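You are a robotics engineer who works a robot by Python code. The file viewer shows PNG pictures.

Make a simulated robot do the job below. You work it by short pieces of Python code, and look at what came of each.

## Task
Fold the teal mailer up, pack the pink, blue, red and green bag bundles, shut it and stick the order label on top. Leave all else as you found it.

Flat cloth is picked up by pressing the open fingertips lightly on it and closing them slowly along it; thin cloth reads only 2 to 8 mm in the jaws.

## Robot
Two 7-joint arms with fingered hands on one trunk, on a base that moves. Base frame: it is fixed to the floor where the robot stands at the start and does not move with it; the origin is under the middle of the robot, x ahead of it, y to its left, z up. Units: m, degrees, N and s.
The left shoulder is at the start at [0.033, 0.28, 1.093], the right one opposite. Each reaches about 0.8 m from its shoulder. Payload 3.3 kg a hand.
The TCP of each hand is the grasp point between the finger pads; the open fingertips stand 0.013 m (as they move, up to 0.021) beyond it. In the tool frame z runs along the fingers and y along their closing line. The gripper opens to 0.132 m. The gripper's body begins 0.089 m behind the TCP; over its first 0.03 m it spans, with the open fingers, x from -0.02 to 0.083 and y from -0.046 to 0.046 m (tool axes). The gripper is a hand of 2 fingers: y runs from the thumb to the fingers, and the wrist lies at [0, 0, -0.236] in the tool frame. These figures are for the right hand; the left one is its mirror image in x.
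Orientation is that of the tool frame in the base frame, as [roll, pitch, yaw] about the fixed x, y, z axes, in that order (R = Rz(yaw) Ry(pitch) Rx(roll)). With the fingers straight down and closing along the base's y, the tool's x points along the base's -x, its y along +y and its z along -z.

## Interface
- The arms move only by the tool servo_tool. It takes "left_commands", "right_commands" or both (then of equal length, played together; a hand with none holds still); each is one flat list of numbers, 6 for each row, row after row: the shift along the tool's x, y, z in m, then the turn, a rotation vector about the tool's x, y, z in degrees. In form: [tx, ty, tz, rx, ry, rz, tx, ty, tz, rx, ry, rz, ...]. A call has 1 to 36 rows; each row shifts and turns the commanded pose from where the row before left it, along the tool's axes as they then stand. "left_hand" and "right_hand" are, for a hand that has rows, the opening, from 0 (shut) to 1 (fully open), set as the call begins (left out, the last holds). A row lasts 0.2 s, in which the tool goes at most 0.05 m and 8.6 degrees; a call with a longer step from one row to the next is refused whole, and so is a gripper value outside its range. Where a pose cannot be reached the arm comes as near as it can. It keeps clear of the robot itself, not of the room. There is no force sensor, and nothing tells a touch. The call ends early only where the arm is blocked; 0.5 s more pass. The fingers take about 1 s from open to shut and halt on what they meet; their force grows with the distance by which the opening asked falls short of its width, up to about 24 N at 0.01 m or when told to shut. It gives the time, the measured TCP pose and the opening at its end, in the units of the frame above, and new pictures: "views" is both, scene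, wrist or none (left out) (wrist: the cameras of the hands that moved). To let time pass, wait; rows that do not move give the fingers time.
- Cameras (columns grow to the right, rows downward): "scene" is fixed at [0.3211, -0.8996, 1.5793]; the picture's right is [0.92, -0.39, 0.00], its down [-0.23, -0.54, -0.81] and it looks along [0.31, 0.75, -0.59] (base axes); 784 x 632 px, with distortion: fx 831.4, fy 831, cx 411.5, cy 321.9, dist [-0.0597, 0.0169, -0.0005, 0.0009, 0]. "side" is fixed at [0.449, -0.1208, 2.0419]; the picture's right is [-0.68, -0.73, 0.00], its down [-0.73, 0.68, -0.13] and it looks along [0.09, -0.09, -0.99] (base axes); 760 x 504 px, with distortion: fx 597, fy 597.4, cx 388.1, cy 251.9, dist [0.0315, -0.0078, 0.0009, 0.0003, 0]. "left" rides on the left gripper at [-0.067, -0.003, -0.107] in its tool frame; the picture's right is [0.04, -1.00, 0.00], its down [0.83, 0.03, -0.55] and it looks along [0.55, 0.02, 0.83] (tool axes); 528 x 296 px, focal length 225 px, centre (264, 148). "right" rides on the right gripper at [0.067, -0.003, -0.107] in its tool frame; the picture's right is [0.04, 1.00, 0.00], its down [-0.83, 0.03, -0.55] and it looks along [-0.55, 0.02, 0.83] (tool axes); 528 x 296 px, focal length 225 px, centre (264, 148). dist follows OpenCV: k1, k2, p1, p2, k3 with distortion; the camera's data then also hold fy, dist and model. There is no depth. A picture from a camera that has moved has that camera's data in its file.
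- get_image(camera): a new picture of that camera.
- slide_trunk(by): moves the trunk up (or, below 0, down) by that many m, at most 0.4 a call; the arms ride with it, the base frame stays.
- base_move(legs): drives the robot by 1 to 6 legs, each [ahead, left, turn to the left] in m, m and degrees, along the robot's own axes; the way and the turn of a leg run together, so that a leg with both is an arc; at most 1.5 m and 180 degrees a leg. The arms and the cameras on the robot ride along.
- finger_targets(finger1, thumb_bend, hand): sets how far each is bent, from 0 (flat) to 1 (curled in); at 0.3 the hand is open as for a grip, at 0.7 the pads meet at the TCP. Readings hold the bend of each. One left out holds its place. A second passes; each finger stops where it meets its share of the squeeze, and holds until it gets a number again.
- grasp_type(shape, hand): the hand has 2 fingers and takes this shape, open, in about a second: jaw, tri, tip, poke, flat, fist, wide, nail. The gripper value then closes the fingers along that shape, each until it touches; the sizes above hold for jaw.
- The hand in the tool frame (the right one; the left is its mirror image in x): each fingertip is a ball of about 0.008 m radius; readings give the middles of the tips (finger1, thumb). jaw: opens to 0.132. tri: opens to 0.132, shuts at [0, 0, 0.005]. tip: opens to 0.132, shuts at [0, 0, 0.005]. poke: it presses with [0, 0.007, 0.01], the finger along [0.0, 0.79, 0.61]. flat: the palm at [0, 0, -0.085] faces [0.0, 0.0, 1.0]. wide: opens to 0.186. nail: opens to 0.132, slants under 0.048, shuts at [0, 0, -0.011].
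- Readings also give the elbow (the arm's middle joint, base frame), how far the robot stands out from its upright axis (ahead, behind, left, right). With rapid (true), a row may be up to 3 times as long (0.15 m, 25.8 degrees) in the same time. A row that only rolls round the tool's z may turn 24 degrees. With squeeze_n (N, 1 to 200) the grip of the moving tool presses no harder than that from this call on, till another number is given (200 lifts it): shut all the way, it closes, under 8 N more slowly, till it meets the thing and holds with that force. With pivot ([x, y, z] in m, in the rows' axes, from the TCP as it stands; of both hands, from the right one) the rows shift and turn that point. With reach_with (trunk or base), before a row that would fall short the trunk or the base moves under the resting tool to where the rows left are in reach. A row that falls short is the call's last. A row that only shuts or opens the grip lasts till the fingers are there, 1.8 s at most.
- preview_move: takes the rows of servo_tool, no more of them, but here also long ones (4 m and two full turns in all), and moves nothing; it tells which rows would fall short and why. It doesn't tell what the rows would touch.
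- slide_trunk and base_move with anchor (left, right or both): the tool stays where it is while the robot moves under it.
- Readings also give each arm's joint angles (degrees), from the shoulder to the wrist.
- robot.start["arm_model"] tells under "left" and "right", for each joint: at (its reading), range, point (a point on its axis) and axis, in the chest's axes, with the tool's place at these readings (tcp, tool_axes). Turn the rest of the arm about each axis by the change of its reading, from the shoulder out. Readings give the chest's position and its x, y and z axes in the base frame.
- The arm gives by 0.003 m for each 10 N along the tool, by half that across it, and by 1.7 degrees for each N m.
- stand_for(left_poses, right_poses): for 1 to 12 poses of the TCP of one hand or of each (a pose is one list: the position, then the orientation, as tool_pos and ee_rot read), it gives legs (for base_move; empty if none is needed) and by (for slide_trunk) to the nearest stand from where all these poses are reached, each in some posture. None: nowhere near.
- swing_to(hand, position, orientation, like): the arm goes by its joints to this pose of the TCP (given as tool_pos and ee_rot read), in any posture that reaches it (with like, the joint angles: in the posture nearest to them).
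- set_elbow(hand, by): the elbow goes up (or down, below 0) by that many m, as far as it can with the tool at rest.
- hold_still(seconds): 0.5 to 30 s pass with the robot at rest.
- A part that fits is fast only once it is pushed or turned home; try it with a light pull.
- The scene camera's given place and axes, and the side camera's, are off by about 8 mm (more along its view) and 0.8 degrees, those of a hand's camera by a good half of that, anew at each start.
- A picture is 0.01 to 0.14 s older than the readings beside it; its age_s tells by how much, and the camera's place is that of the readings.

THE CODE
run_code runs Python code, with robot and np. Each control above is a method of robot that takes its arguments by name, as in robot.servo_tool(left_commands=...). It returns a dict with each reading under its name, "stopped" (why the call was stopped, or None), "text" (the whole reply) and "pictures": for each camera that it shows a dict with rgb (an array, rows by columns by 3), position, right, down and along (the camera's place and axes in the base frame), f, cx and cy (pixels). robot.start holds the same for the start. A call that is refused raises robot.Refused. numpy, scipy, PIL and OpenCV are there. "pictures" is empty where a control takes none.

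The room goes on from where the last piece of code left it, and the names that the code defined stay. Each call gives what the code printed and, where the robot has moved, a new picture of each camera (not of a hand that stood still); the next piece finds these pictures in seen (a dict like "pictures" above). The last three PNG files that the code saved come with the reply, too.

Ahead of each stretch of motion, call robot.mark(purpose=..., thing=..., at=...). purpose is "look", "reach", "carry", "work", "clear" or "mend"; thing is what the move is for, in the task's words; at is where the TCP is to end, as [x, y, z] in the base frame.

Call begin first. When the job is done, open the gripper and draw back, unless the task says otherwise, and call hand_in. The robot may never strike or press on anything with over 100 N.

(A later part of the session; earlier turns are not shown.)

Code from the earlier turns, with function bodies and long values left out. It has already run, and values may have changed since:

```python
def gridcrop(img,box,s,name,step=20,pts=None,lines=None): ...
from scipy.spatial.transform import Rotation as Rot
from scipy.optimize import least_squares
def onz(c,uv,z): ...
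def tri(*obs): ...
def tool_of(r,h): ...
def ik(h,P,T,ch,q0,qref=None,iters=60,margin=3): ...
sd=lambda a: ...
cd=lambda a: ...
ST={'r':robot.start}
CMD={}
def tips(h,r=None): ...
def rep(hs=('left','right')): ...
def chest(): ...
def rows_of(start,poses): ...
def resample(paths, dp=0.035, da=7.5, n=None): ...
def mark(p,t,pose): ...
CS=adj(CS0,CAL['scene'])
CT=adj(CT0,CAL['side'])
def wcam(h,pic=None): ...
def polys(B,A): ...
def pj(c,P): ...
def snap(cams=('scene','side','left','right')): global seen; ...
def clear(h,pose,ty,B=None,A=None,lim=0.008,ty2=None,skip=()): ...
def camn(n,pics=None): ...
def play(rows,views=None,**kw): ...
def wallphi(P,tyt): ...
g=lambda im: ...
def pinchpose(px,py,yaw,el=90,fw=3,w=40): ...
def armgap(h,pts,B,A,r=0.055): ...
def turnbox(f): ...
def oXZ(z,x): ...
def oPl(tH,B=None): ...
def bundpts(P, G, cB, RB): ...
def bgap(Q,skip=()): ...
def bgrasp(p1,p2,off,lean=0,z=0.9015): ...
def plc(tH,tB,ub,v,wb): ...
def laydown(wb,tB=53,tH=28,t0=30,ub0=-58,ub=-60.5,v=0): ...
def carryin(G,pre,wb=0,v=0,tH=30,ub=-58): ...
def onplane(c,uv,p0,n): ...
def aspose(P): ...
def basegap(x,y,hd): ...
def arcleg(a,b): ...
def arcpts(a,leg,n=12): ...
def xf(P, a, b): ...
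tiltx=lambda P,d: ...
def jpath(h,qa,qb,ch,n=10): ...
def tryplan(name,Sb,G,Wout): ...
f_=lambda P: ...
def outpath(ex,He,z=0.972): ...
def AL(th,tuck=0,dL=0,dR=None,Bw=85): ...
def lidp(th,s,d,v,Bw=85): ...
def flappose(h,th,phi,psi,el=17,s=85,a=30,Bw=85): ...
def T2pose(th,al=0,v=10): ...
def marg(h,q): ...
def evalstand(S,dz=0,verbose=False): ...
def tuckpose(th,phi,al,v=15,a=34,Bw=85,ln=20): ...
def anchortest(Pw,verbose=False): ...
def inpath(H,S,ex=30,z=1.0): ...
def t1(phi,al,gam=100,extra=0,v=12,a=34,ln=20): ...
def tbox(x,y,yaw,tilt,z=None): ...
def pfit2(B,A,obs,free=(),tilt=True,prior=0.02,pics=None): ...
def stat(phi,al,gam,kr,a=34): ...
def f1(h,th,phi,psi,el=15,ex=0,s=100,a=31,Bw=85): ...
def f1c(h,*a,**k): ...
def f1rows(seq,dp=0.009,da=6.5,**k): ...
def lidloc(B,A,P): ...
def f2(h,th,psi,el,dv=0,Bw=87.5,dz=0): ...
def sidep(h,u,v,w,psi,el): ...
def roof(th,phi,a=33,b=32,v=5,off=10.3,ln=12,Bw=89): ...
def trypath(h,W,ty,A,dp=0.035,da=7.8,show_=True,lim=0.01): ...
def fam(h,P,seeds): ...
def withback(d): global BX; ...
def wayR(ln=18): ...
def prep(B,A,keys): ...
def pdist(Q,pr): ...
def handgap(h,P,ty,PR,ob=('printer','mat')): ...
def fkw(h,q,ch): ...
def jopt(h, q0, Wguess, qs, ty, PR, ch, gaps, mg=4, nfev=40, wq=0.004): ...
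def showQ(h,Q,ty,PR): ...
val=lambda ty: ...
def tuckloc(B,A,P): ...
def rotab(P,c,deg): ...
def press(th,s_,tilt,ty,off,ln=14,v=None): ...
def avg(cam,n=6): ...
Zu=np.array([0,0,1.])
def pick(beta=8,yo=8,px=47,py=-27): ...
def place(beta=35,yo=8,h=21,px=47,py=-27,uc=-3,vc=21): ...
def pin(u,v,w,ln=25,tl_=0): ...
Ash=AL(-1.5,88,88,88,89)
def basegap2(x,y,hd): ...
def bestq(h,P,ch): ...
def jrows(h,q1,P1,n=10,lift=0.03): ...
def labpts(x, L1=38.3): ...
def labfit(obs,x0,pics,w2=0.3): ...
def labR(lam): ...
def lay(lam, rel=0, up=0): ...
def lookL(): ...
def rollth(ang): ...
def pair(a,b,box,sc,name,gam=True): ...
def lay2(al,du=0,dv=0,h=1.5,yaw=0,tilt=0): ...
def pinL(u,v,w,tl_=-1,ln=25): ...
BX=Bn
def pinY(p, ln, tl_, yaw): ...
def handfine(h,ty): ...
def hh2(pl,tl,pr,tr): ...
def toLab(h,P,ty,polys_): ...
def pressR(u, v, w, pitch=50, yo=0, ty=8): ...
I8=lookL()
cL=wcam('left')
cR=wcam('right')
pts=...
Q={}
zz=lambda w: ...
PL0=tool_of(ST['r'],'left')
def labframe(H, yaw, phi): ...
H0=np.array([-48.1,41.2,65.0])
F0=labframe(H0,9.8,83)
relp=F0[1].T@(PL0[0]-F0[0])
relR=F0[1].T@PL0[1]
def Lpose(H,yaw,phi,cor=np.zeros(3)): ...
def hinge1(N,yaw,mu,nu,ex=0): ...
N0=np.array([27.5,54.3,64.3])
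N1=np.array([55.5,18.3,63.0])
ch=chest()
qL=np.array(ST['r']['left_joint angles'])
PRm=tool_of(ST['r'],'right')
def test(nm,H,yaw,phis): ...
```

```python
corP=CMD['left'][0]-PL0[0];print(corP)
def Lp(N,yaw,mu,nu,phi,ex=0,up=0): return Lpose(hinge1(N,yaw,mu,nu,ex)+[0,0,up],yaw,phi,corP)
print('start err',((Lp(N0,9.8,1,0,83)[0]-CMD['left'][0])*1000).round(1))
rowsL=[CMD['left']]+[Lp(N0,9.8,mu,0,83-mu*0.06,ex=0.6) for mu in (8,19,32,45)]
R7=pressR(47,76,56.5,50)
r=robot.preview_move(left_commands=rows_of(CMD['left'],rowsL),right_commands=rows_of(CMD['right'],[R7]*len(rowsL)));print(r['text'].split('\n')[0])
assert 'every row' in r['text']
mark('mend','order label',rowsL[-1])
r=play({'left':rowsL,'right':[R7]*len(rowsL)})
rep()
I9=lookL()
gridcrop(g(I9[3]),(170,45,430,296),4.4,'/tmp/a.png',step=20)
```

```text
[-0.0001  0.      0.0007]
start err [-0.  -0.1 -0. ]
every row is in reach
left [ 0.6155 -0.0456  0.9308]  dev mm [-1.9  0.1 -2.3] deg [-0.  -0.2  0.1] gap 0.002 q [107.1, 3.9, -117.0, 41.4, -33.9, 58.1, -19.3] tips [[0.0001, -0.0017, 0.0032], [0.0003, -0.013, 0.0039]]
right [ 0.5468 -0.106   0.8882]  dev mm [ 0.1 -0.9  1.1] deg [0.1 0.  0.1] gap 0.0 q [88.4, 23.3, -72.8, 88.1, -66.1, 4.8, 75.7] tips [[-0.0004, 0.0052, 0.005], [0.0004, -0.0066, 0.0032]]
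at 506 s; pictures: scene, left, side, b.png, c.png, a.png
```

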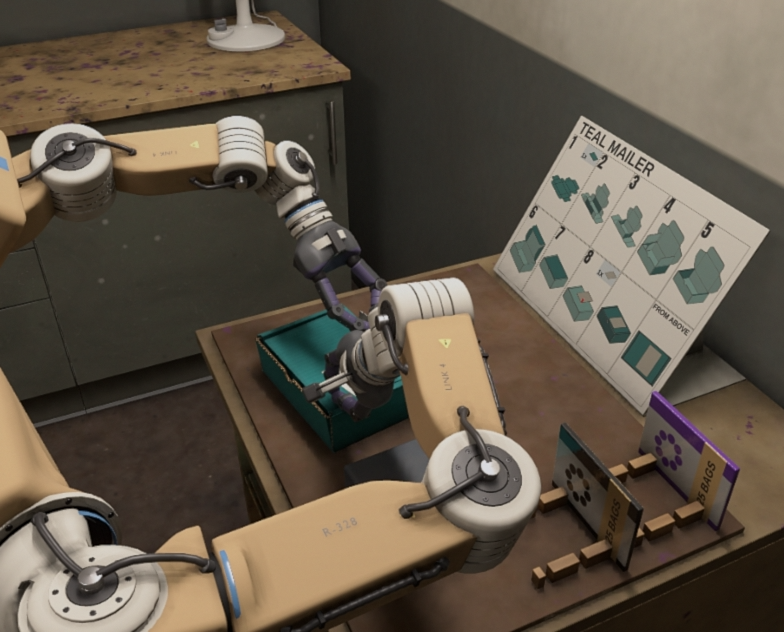

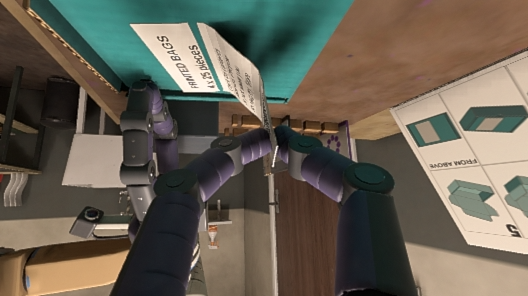

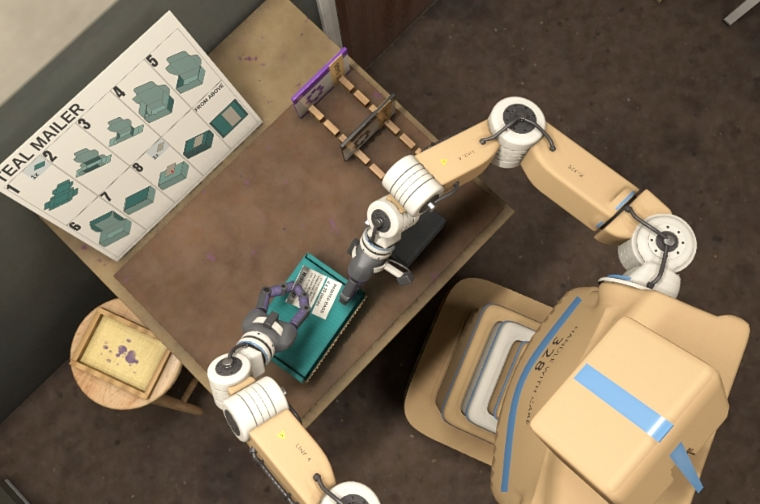

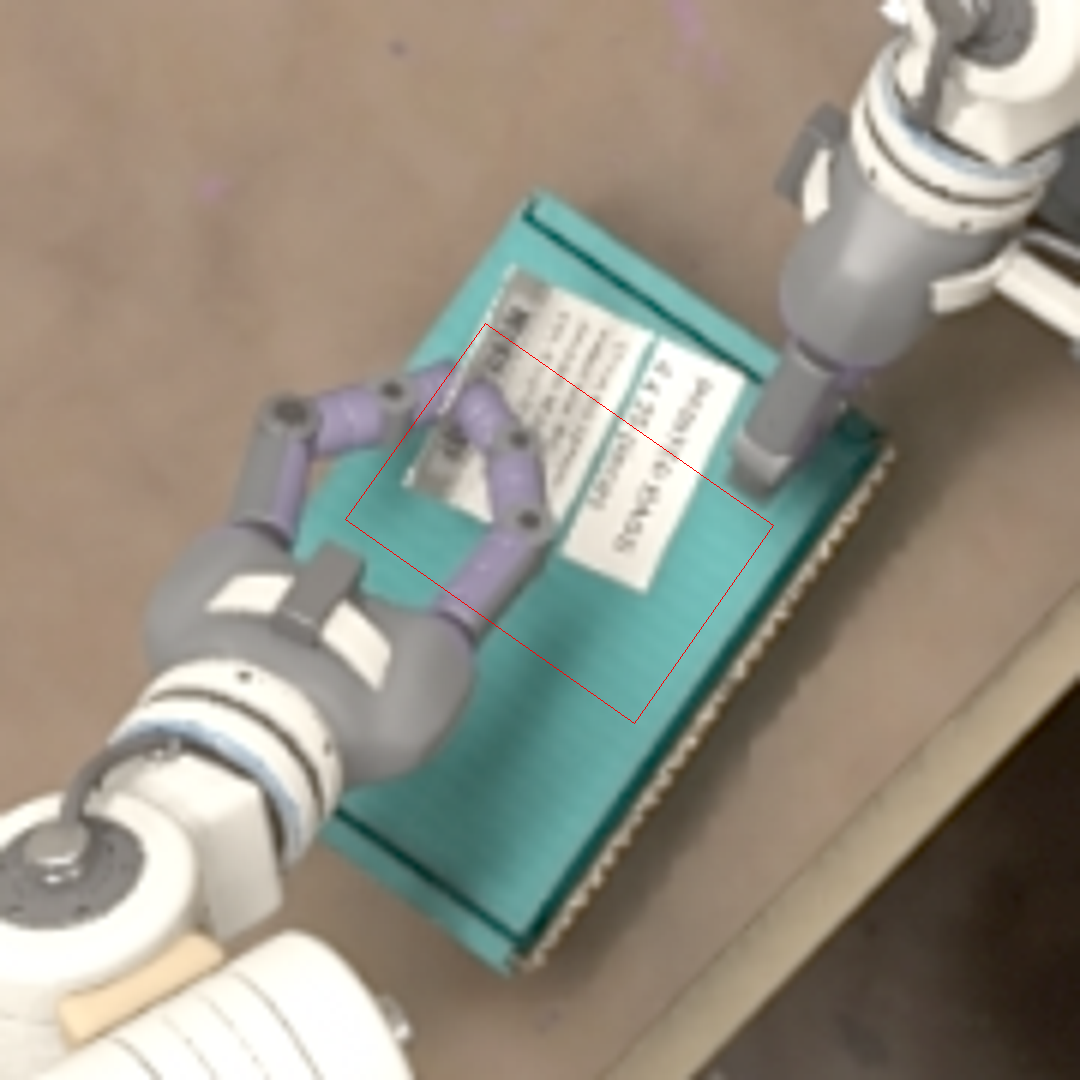

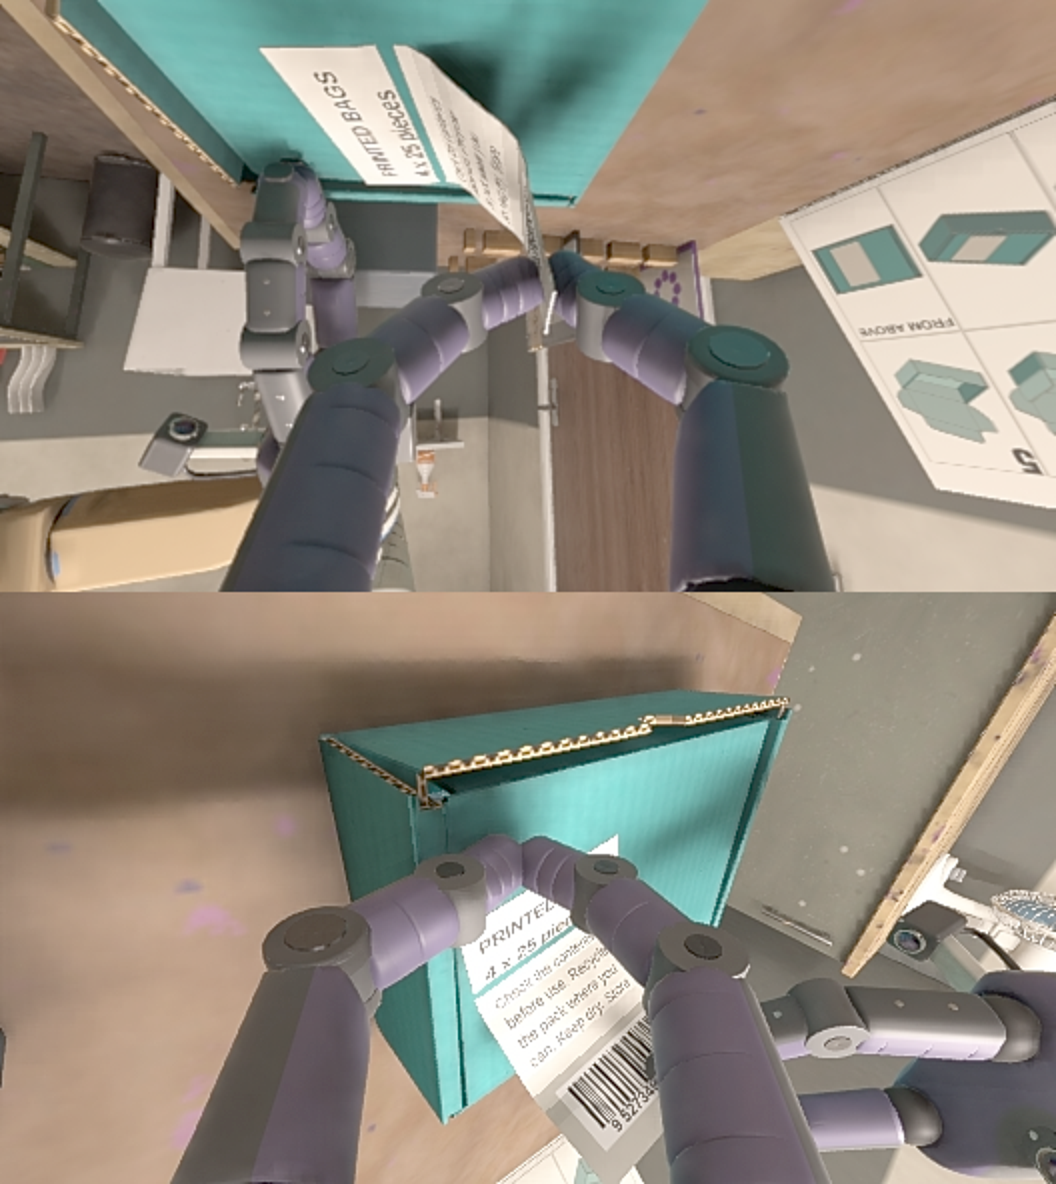

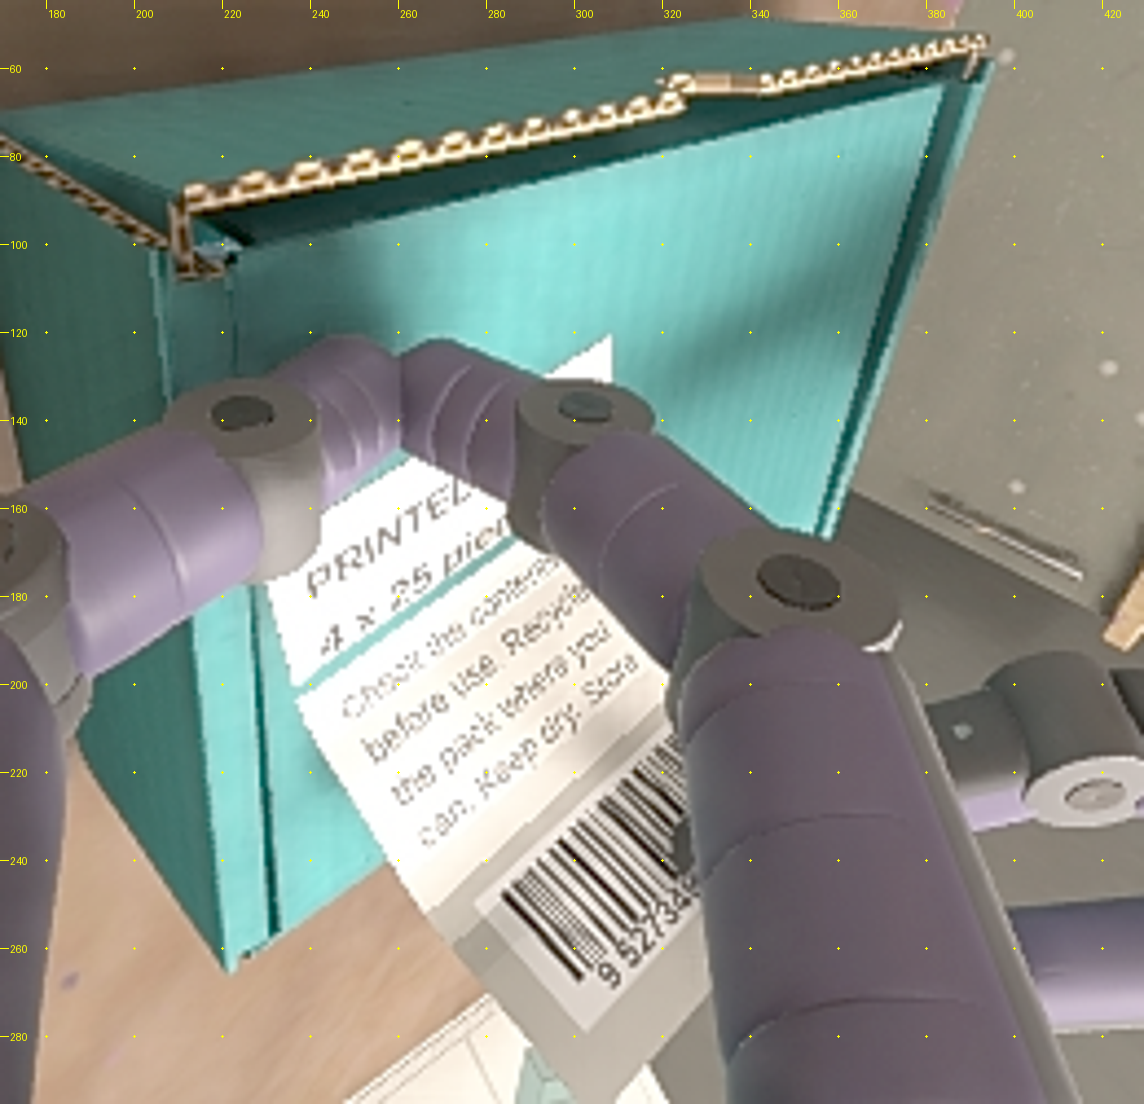

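```python
corP=np.array([0.0012,0,0.0018])
WL=[Lp(N0,9.8,52,14,79,ex=0.5),Lp(N0,9.8,58,30,77,ex=0.5),Lp(N0,9.8,64,48,75,ex=0.5),Lp(N0,9.8,71,68,73,ex=0.5,up=1),Lp(N0,9.8,76,77,72,up=13)]
Nm=N0*0.5+N1*0.5+[-8,-4,0]
WL+=[Lp(N0*0.8+N1*0.2+[-4,-3,0],7.5,77,78,72,up=17),Lp(Nm,4.5,77,78,72,up=17),Lp(N0*0.15+N1*0.85+[-3,-1,0],1,77,78,72,up=14),Lp(N1,-0.7,77,78.5,72,up=9)]
Rw=pressR(42,88,88,50)
WR=[R7]*5+[pressR(47,78,68,50),pressR(45,84,82,50),Rw,Rw]
for a_,b_ in zip(WL,WR): print(BX.loc(a_[0]).round(0),hh2(a_,6,b_,6),clear('left',a_,6,BX,Ash,0.01))
print(np.abs(np.reshape(rows_of(CMD['left'],WL),(-1,6))).max(0))
r=robot.preview_move(left_commands=rows_of(CMD['left'],WL),right_commands=rows_of(CMD['right'],WR));print(r['text'].split('\n')[0])
assert 'every row' in r['text']
mark('mend','order label',WL[-1])
r=play({'left':WL,'right':WR})
rep()
I10=lookL()
gridcrop(g(I10[3]),(170,45,430,296),4.4,'/tmp/a.png',step=20)
```

```text
[-32.  37. 136.] fmid/fmid 60.5 []
[-26.  38. 149.] fnail/fmid 57.5 []
[-16.  39. 160.] fnail/fmid 50.8 []
[ -2.  42. 170.] fnail/fmid 40.8 []
[  7.  43. 184.] fnail/fprox 42.6 []
[  9.  34. 188.] fnail/fmid 43.1 []
[ 13.  23. 188.] fnail/fmid 44.8 []
[ 28.  15. 184.] fnail/fmid 48.9 []
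[ 35.  11. 179.] fnail/fmid 51.8 []
[0.0107 0.0156 0.0095 2.4412 0.5443 2.4483]
every row is in reach
left [ 0.5432 -0.0377  0.9907]  dev mm [-1.  -1.2  1.6] deg [-0.2 -0.2 -0.2] gap 0.0013 q [116.6, 7.8, -122.5, 47.4, -36.9, 76.6, -20.7] tips [[0.0001, -0.0017, 0.0032], [0.0003, -0.013, 0.0039]]
right [ 0.5537 -0.1162  0.9186]  dev mm [-0.5 -0.5 -0. ] deg [0.1 0.1 0.1] gap 0.0 q [92.0, 24.5, -70.8, 88.0, -69.5, 8.0, 76.8] tips [[-0.0004, 0.0052, 0.005], [0.0004, -0.0066, 0.0032]]
at 508 s; pictures: scene, right, left, side, b.png, c.png, a.png
```

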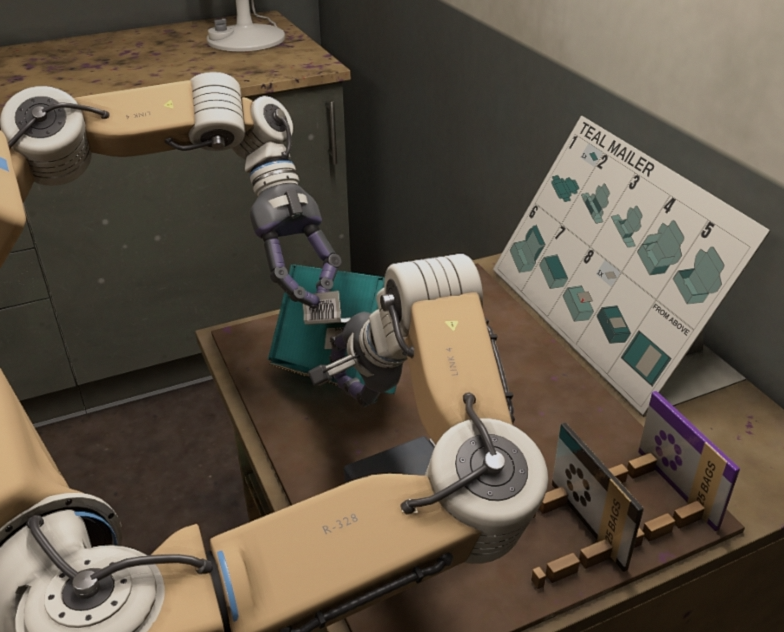

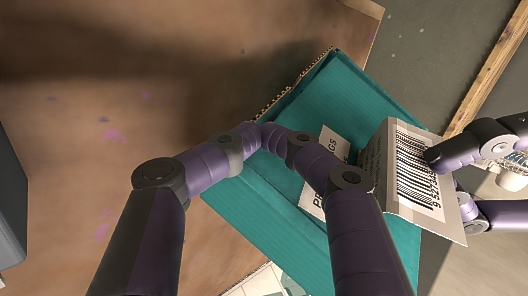

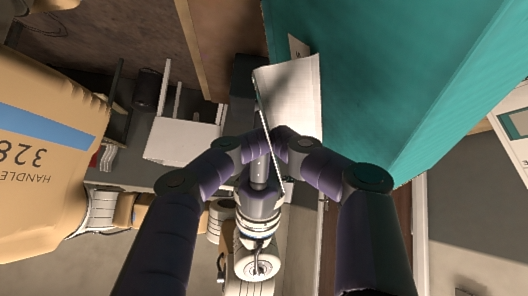

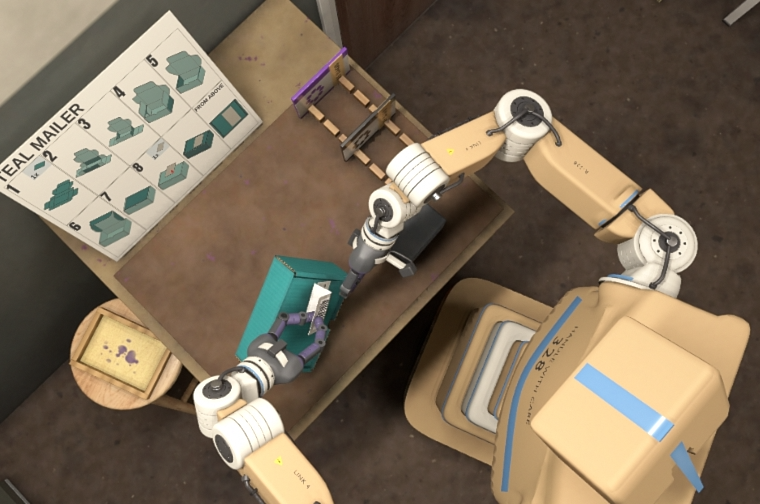

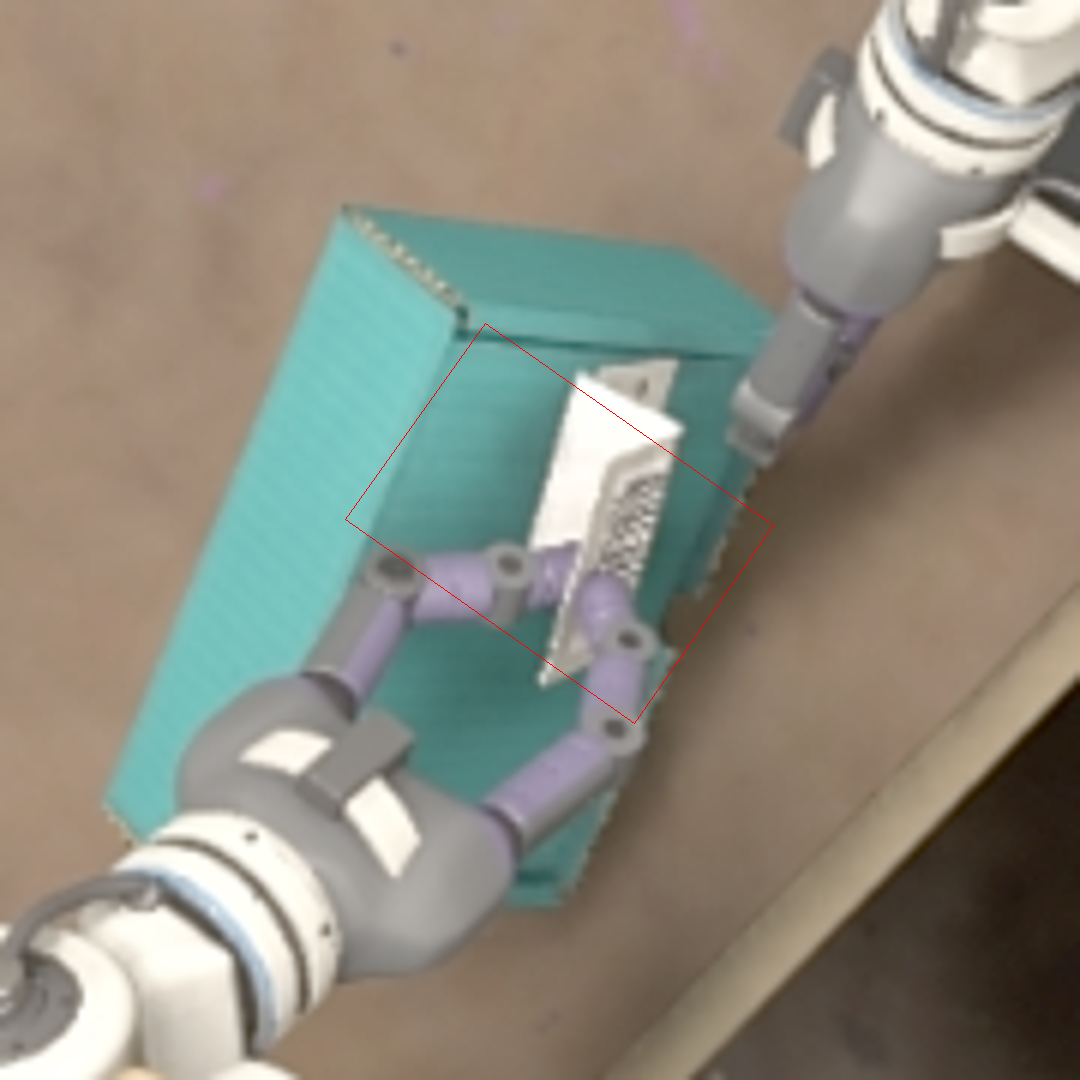

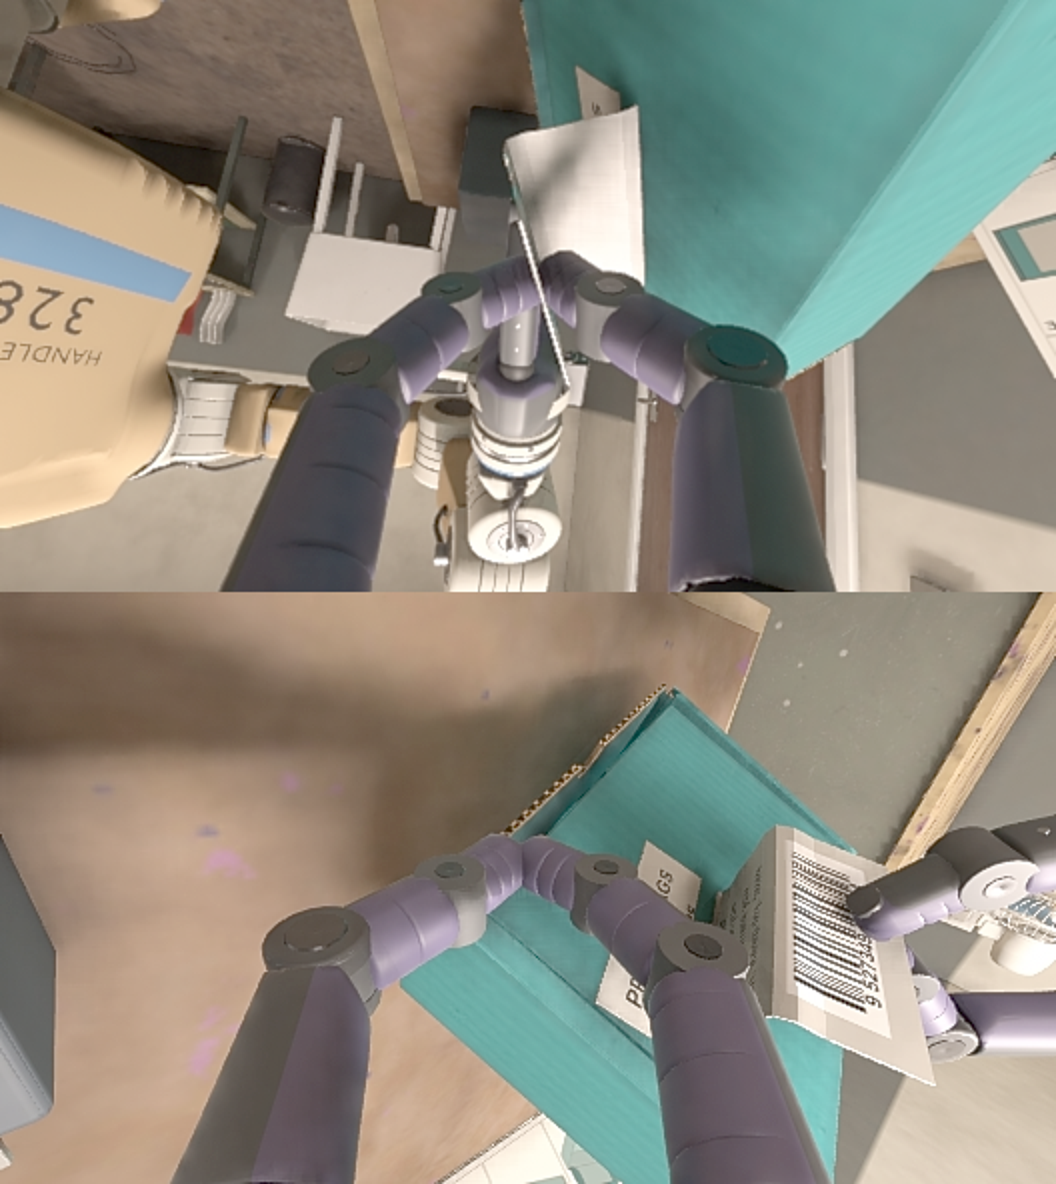

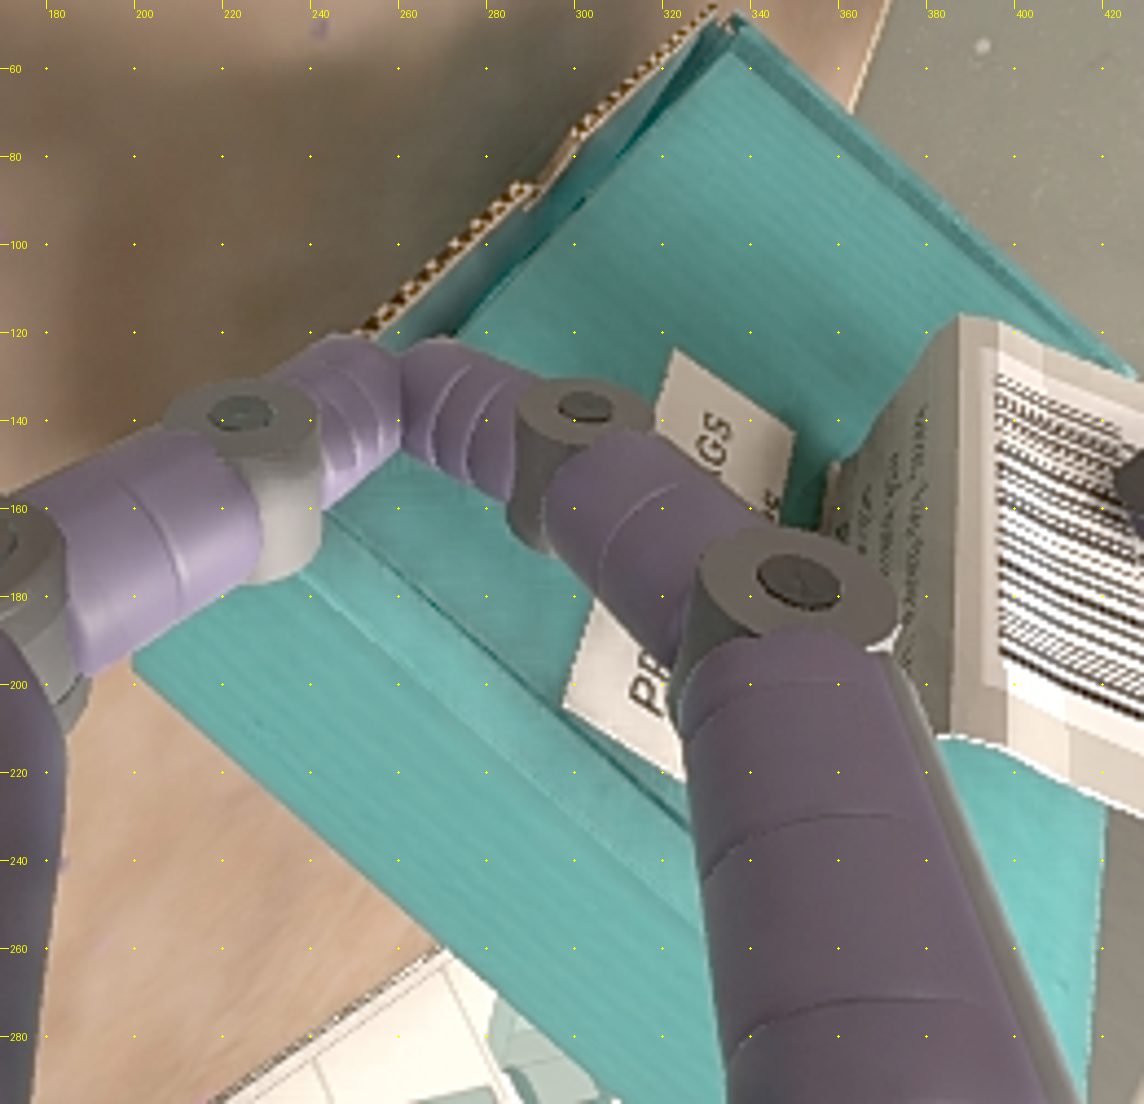

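```python
s=snap();cL=wcam('left');cR=wcam('right')
print(ST['r']['text'].split('\n')[0])
gridcrop(g(I10[1]),(225,245,365,385),8,'/tmp/a.png',step=10)
gridcrop(g(I10[0]),(255,250,415,415),7,'/tmp/b.png',step=10)
gridcrop(g(I10[2]),(230,0,528,210),4.4,'/tmp/c.png',step=20)
PP=polys(BX,Ash)
for k in ('base','B','F','sL','sR','tL','lid'):
    if k in PP: print(k,np.array([BX.loc(p) for p in PP[k]]).round(1).tolist())
print(list(PP))
```

```text
clock: 507.9
base [[69.0, 103.0, 0.0], [69.0, -103.0, 0.0], [-69.0, -103.0, 0.0], [-69.0, 103.0, 0.0]]
B [[-68.3, 100.5, -0.7], [-69.4, 100.5, 63.3], [-69.4, -100.5, 63.3], [-68.3, -100.5, -0.7]]
F [[68.3, 100.5, -0.7], [73.2, 100.5, 62.1], [73.2, 11.0, 62.1], [72.6, 8.0, 55.1], [72.4, 0.0, 51.6], [72.6, -8.0, 55.1], [73.2, -11.0, 62.1], [73.2, -100.5, 62.1], [68.3, -100.5, -0.7]]
sL [[71.0, 102.2, -0.8], [71.0, 102.2, 63.3], [-71.0, 102.2, 63.3], [-71.0, 102.2, -0.8]]
sR [[71.0, -102.2, -0.8], [71.0, -102.2, 63.3], [-71.0, -102.2, 63.3], [-71.0, -102.2, -0.8]]
tL [[67.0, 103.0, 62.5], [67.0, 96.5, 62.5], [-67.0, 96.5, 62.5], [-67.0, 103.0, 62.5]]
lid [[-70.1, 92.5, 62.5], [63.8, 92.5, 59.0], [63.8, -92.5, 59.0], [-70.1, -92.5, 62.5]]
['base', 'F', 'B', 'lid', 'tuck', 'dL', 'eFL', 'eBL', 'sL', 'tL', 'iL', 'dR', 'eFR', 'eBR', 'sR', 'tR', 'iR']
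at 508 s; pictures: a.png, b.png, c.png
```

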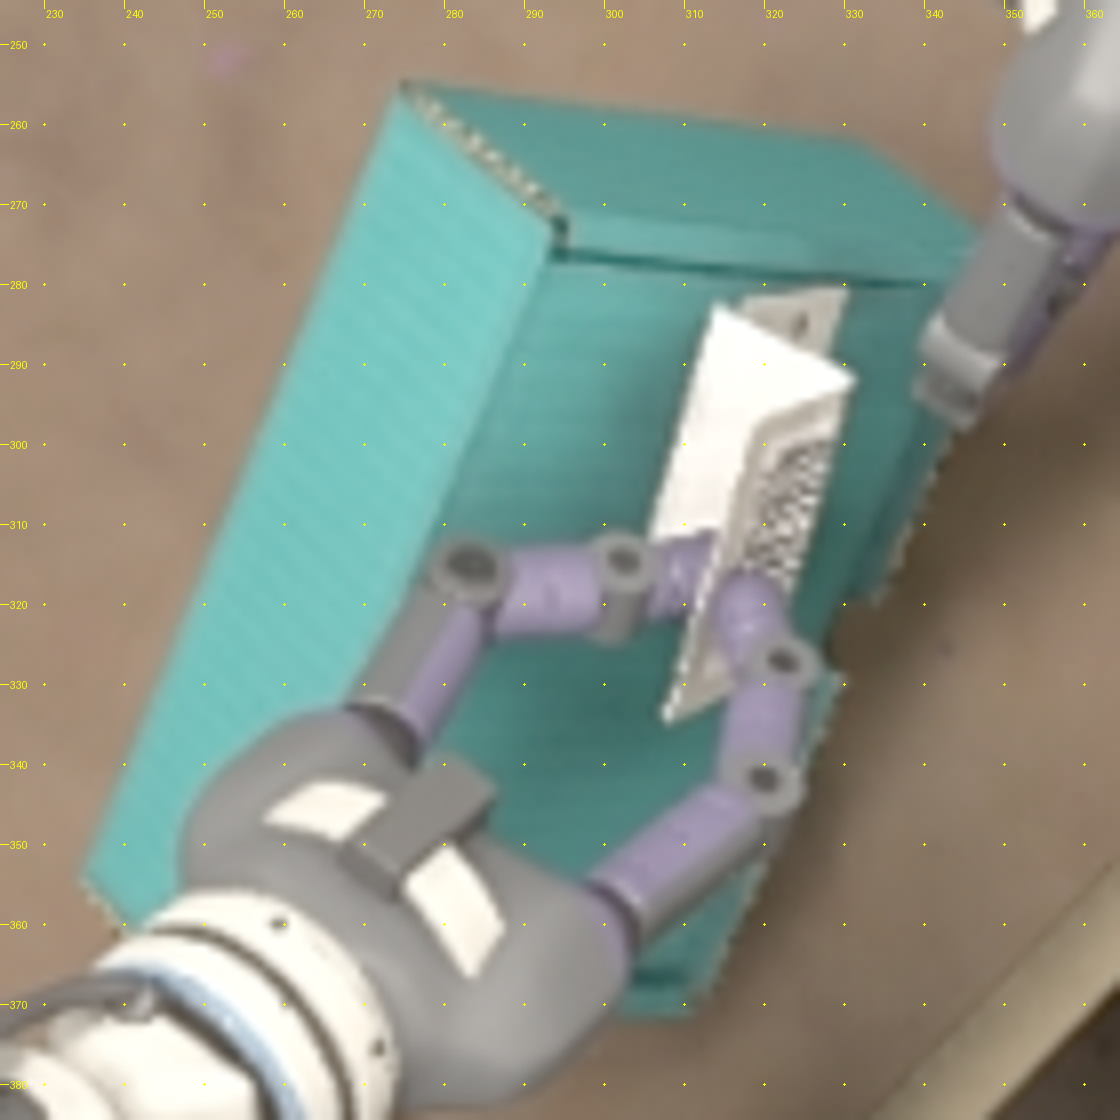

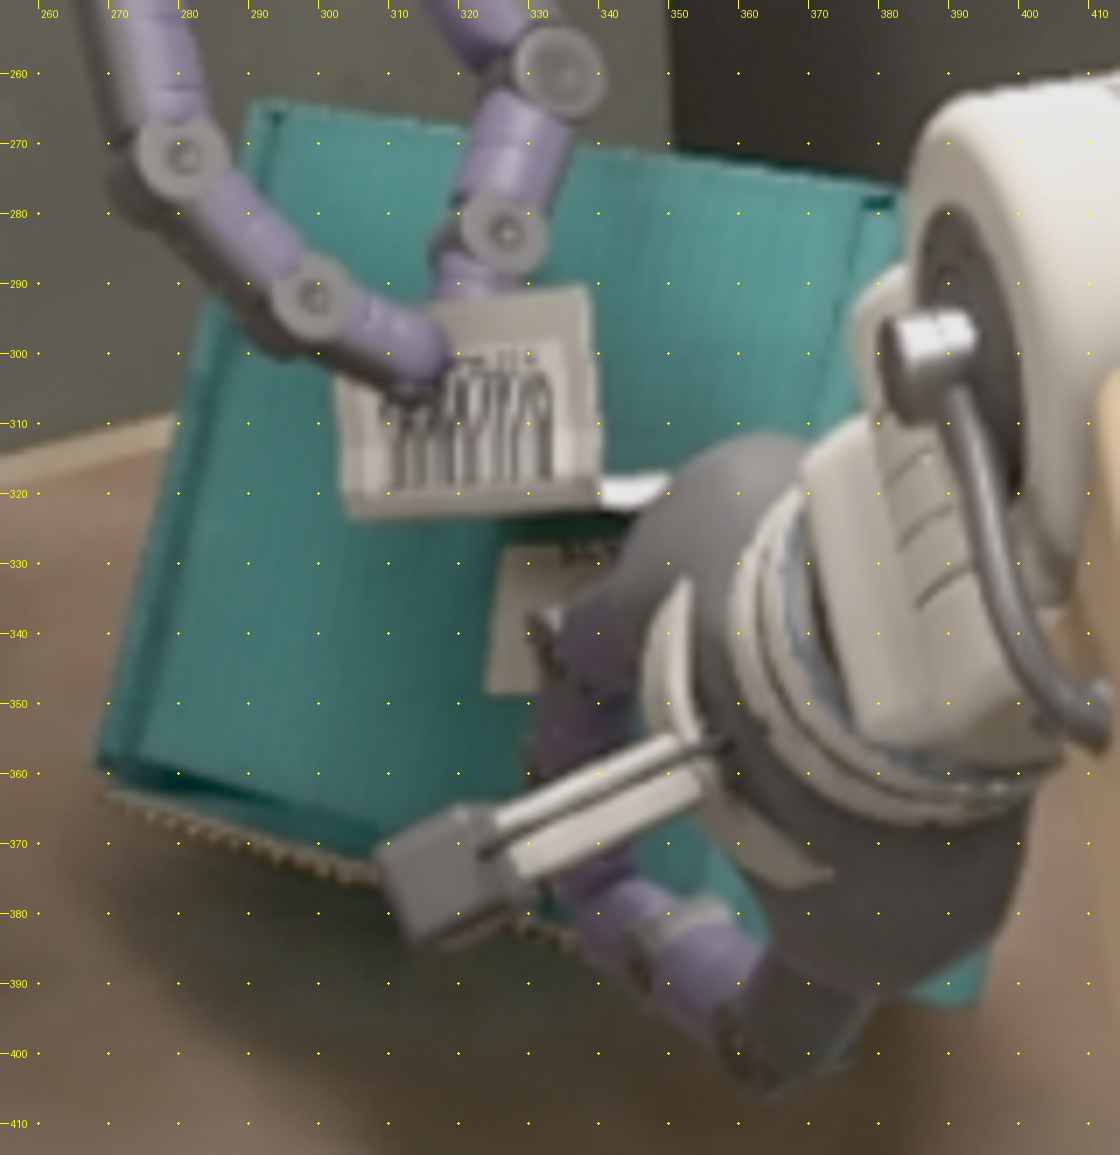

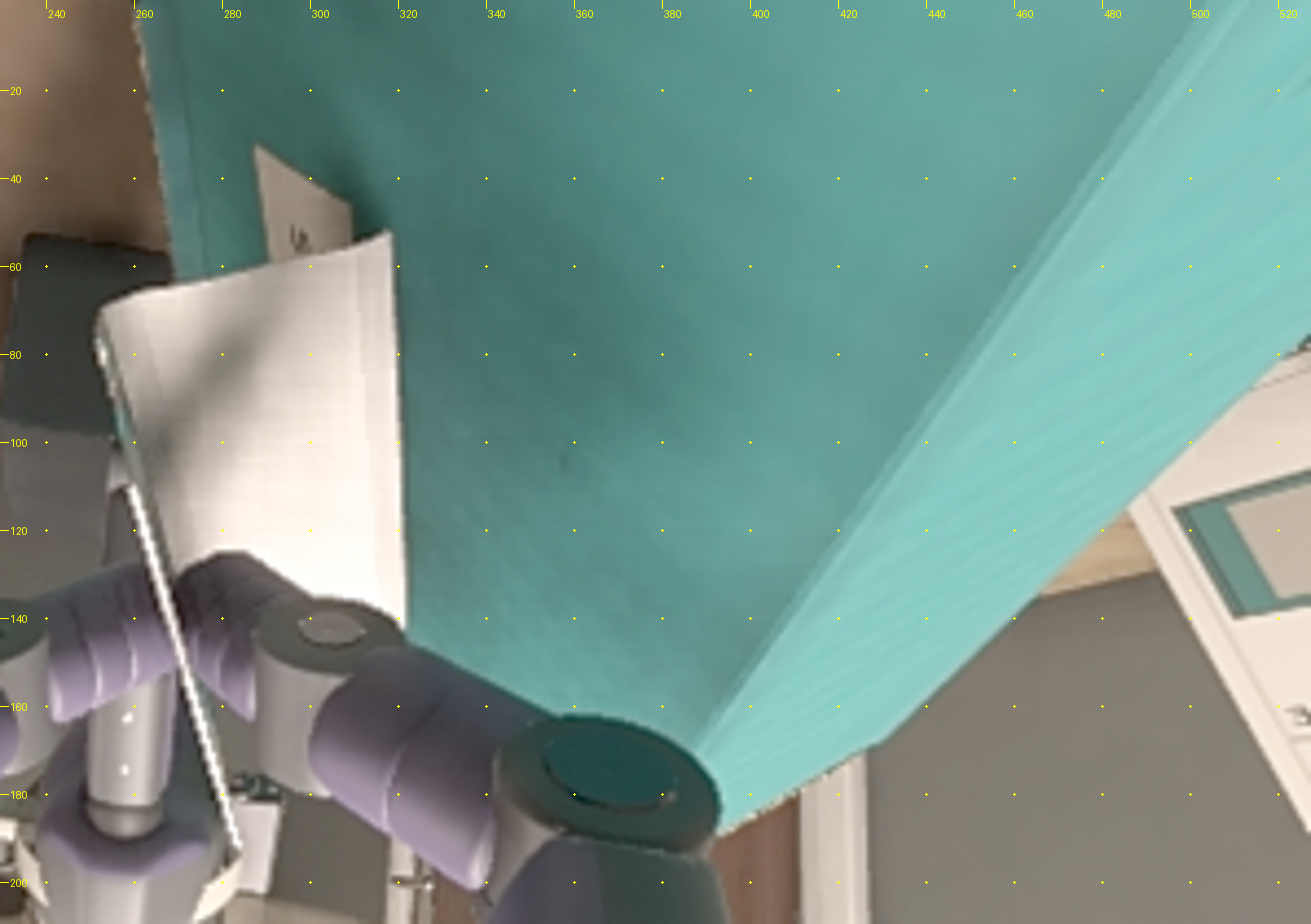

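```python
MP={'BBR':(-70.5,103,-1),'BTR':(-71,103,64),'lBR':(-70,92.5,63.5),'BBL':(-70.5,-103,-1),'FBR':(71,103,-1),'FBL':(71,-103,-1),'FTL':(72,-103,63.5),'FTR':(72,103,63.5),'BTL':(-71,-103,64),
'NR':(19.3,94,62),'NL':(33,18.9,62),'lFL':(64.5,-92.5,60.5),'com':(-3,0,31),'H2c':(-11.5,49.7,63),'H2L':(-4.7,12.2,63),'H2R':(-18.4,87.3,63)}
ob=[('side','BBR',(274.3,254.7)),('side','BTR',(295.3,271.3)),('side','lBR',(294,277)),('side','BBL',(234.5,354.5)),('side','FBR',(332,262)),('side','FTL',(311.5,371.3)),('side','NR',(330.7,280.3)),
('scene','BTL',(290.3,264)),('scene','FTL',(267.8,359)),('scene','FBR',(394,393)),('scene','lBR',(378,279.5)),('scene','NL',(324,348.5)),
('right','lFL',(336,56.5)),('right','FBR',(200,195)),('right','NL',(323,124)),('right','NR',(297.6,205)),('left','NL',(287,32)),('left','BBR',(429.5,168))]
def fit6(ob,x0):
    cams={c:camn(c) for c in set(o[0] for o in ob)}
    def P6(x,k): return BX.p(*(x[:3]+Rot.from_rotvec(x[3:]).as_matrix()@np.array(MP[k],float)))
    f=lambda x:np.concatenate([(pj(cams[c],P6(x,k)[None])[0]-uv)*(1 if c in('side','scene') else 0.4) for c,k,uv in ob])
    r=least_squares(f,x0,x_scale=[1,1,1,.01,.01,.01]);print('res',r.fun.round(1));return r.x
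x6=fit6(ob,np.array([-20,0,50,0,0.9,0.2]))
R6_=Rot.from_rotvec(x6[3:]);print('pos',x6[:3].round(1),'yaw,pitch,roll',R6_.as_euler('ZYX',degrees=True).round(1))
for k in MP: print(k,(x6[:3]+R6_.as_matrix()@np.array(MP[k],float)).round(1))
pts={'FR':[(cL,(284,194)),(cR,(467,246)),(CS,(338,290.3)),(CT,(319,296.5))],'FL':[(cL,(259.3,110)),(CT,(307.7,335))],
'1L':[(cL,(251.3,74)),(cR,(388,116)),(CS,(304.3,324))],'1R':[(cR,(385,211.5)),(CS,(340,322)),(CT,(331.5,292))],'2L':[(cL,(318.5,52)),(cR,(359,149))]}
for k,o in pts.items():
    Q[k],e=tri(*o);print('label',k,BX.loc(Q[k]).round(1),'err %.1f'%(e*1000))
print('pinch',BX.loc(tips('left').mean(0)).round(1),'tipsR',[BX.loc(t).round(1) for t in tips('right')])
```

```text
res [ 1.1  0.3  0.7  0.4 -0.  -0.   0.2 -0.1 -0.5  0.5  0.  -0.8 -0.2 -0.7  0.1 -1.2 -0.7  0.5 -0.8  0.9 -1.  -2.4  0.4 -1.4 -1.2 -0.3 -1.5 -1.2 -1.   0.2 -1.6
  0.1  0.8  0.3  1.4 -0.1]
pos [-39.2  -7.9  86.4] yaw,pitch,roll [33.7 50.7 30. ]
BBR [-93.6  63.7 173. ]
BTR [-39.6  60.7 209.1]
lBR [-37.8  51.2 204.7]
BBL [ -60.7 -129.   107.8]
FBR [-19.1 113.4  63.5]
FBL [ 13.8 -79.2  -1.7]
FTL [ 68.2 -81.7  32.9]
FTR [ 35.3 111.   98.1]
BTL [  -6.7 -132.   143.9]
NR [  7.8  84.1 135.2]
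NL [ 26.9  18.7 100.9]
lFL [ 60.  -74.3  40.4]
com [-14.9 -10.3 105.7]
H2c [ -0.6  31.8 145.6]
H2L [  9.   -0.9 128.5]
H2R [-10.2  64.5 162.8]
label FR [ 18.3  49.  206.5] err 1.6
label FL [ 35.8 -18.3 171.1] err 0.0
label 1L [ 46.7   5.7 140.9] err 1.7
label 1R [ 27.6  67.8 174.1] err 2.4
label 2L [  9.4  -2.3 128.2] err 0.1
pinch [ 29.2  14.7 177.1] tipsR [array([ 42.2,  83.7, 108. ]), array([ 43. ,  93.9, 101.8])]
at 508 s; pictures: none, as the robot has not moved
```

```python
Dn=Lpose(np.array([-13,48,106.]),13,81,np.array([0.0005,0,0.001]))
rowsL=resample({'left':[CMD['left'],Dn]},n=11)['left']
print(BX.loc(CMD['left'][0]).round(1),BX.loc(Dn[0]).round(1),hh2(Dn,6,tool_of(ST['r'],'right'),6))
r=robot.preview_move(left_commands=rows_of(CMD['left'],rowsL));print(r['text'].split('\n')[0])
assert 'every row' in r['text']
mark('mend','teal mailer',Dn)
r=play({'left':rowsL})
rep()
I11=lookL()
```

```text
[ 34.8  11.  179. ] [-10.1  40.9 137.4] fnail/fmid 44.1
every row is in reach
left [ 0.5902 -0.0558  0.9479]  dev mm [-4.3  0.3  0.4] deg [-0.2 -0.1 -0.4] gap 0.0021 q [110.1, 13.8, -108.3, 62.1, -37.7, 43.5, -15.1] tips [[0.0001, -0.0017, 0.0032], [0.0007, -0.0137, 0.0037]]
right [ 0.5542 -0.1159  0.9187]  dev mm [ 0.  -0.2  0.1] deg [0.1 0.1 0.1] gap 0.0 q [92.0, 24.6, -70.8, 88.0, -69.5, 8.0, 76.7] tips [[-0.0004, 0.0052, 0.005], [0.0004, -0.0066, 0.0032]]
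at 510 s; pictures: scene, left, side, a.png, b.png, c.png
```

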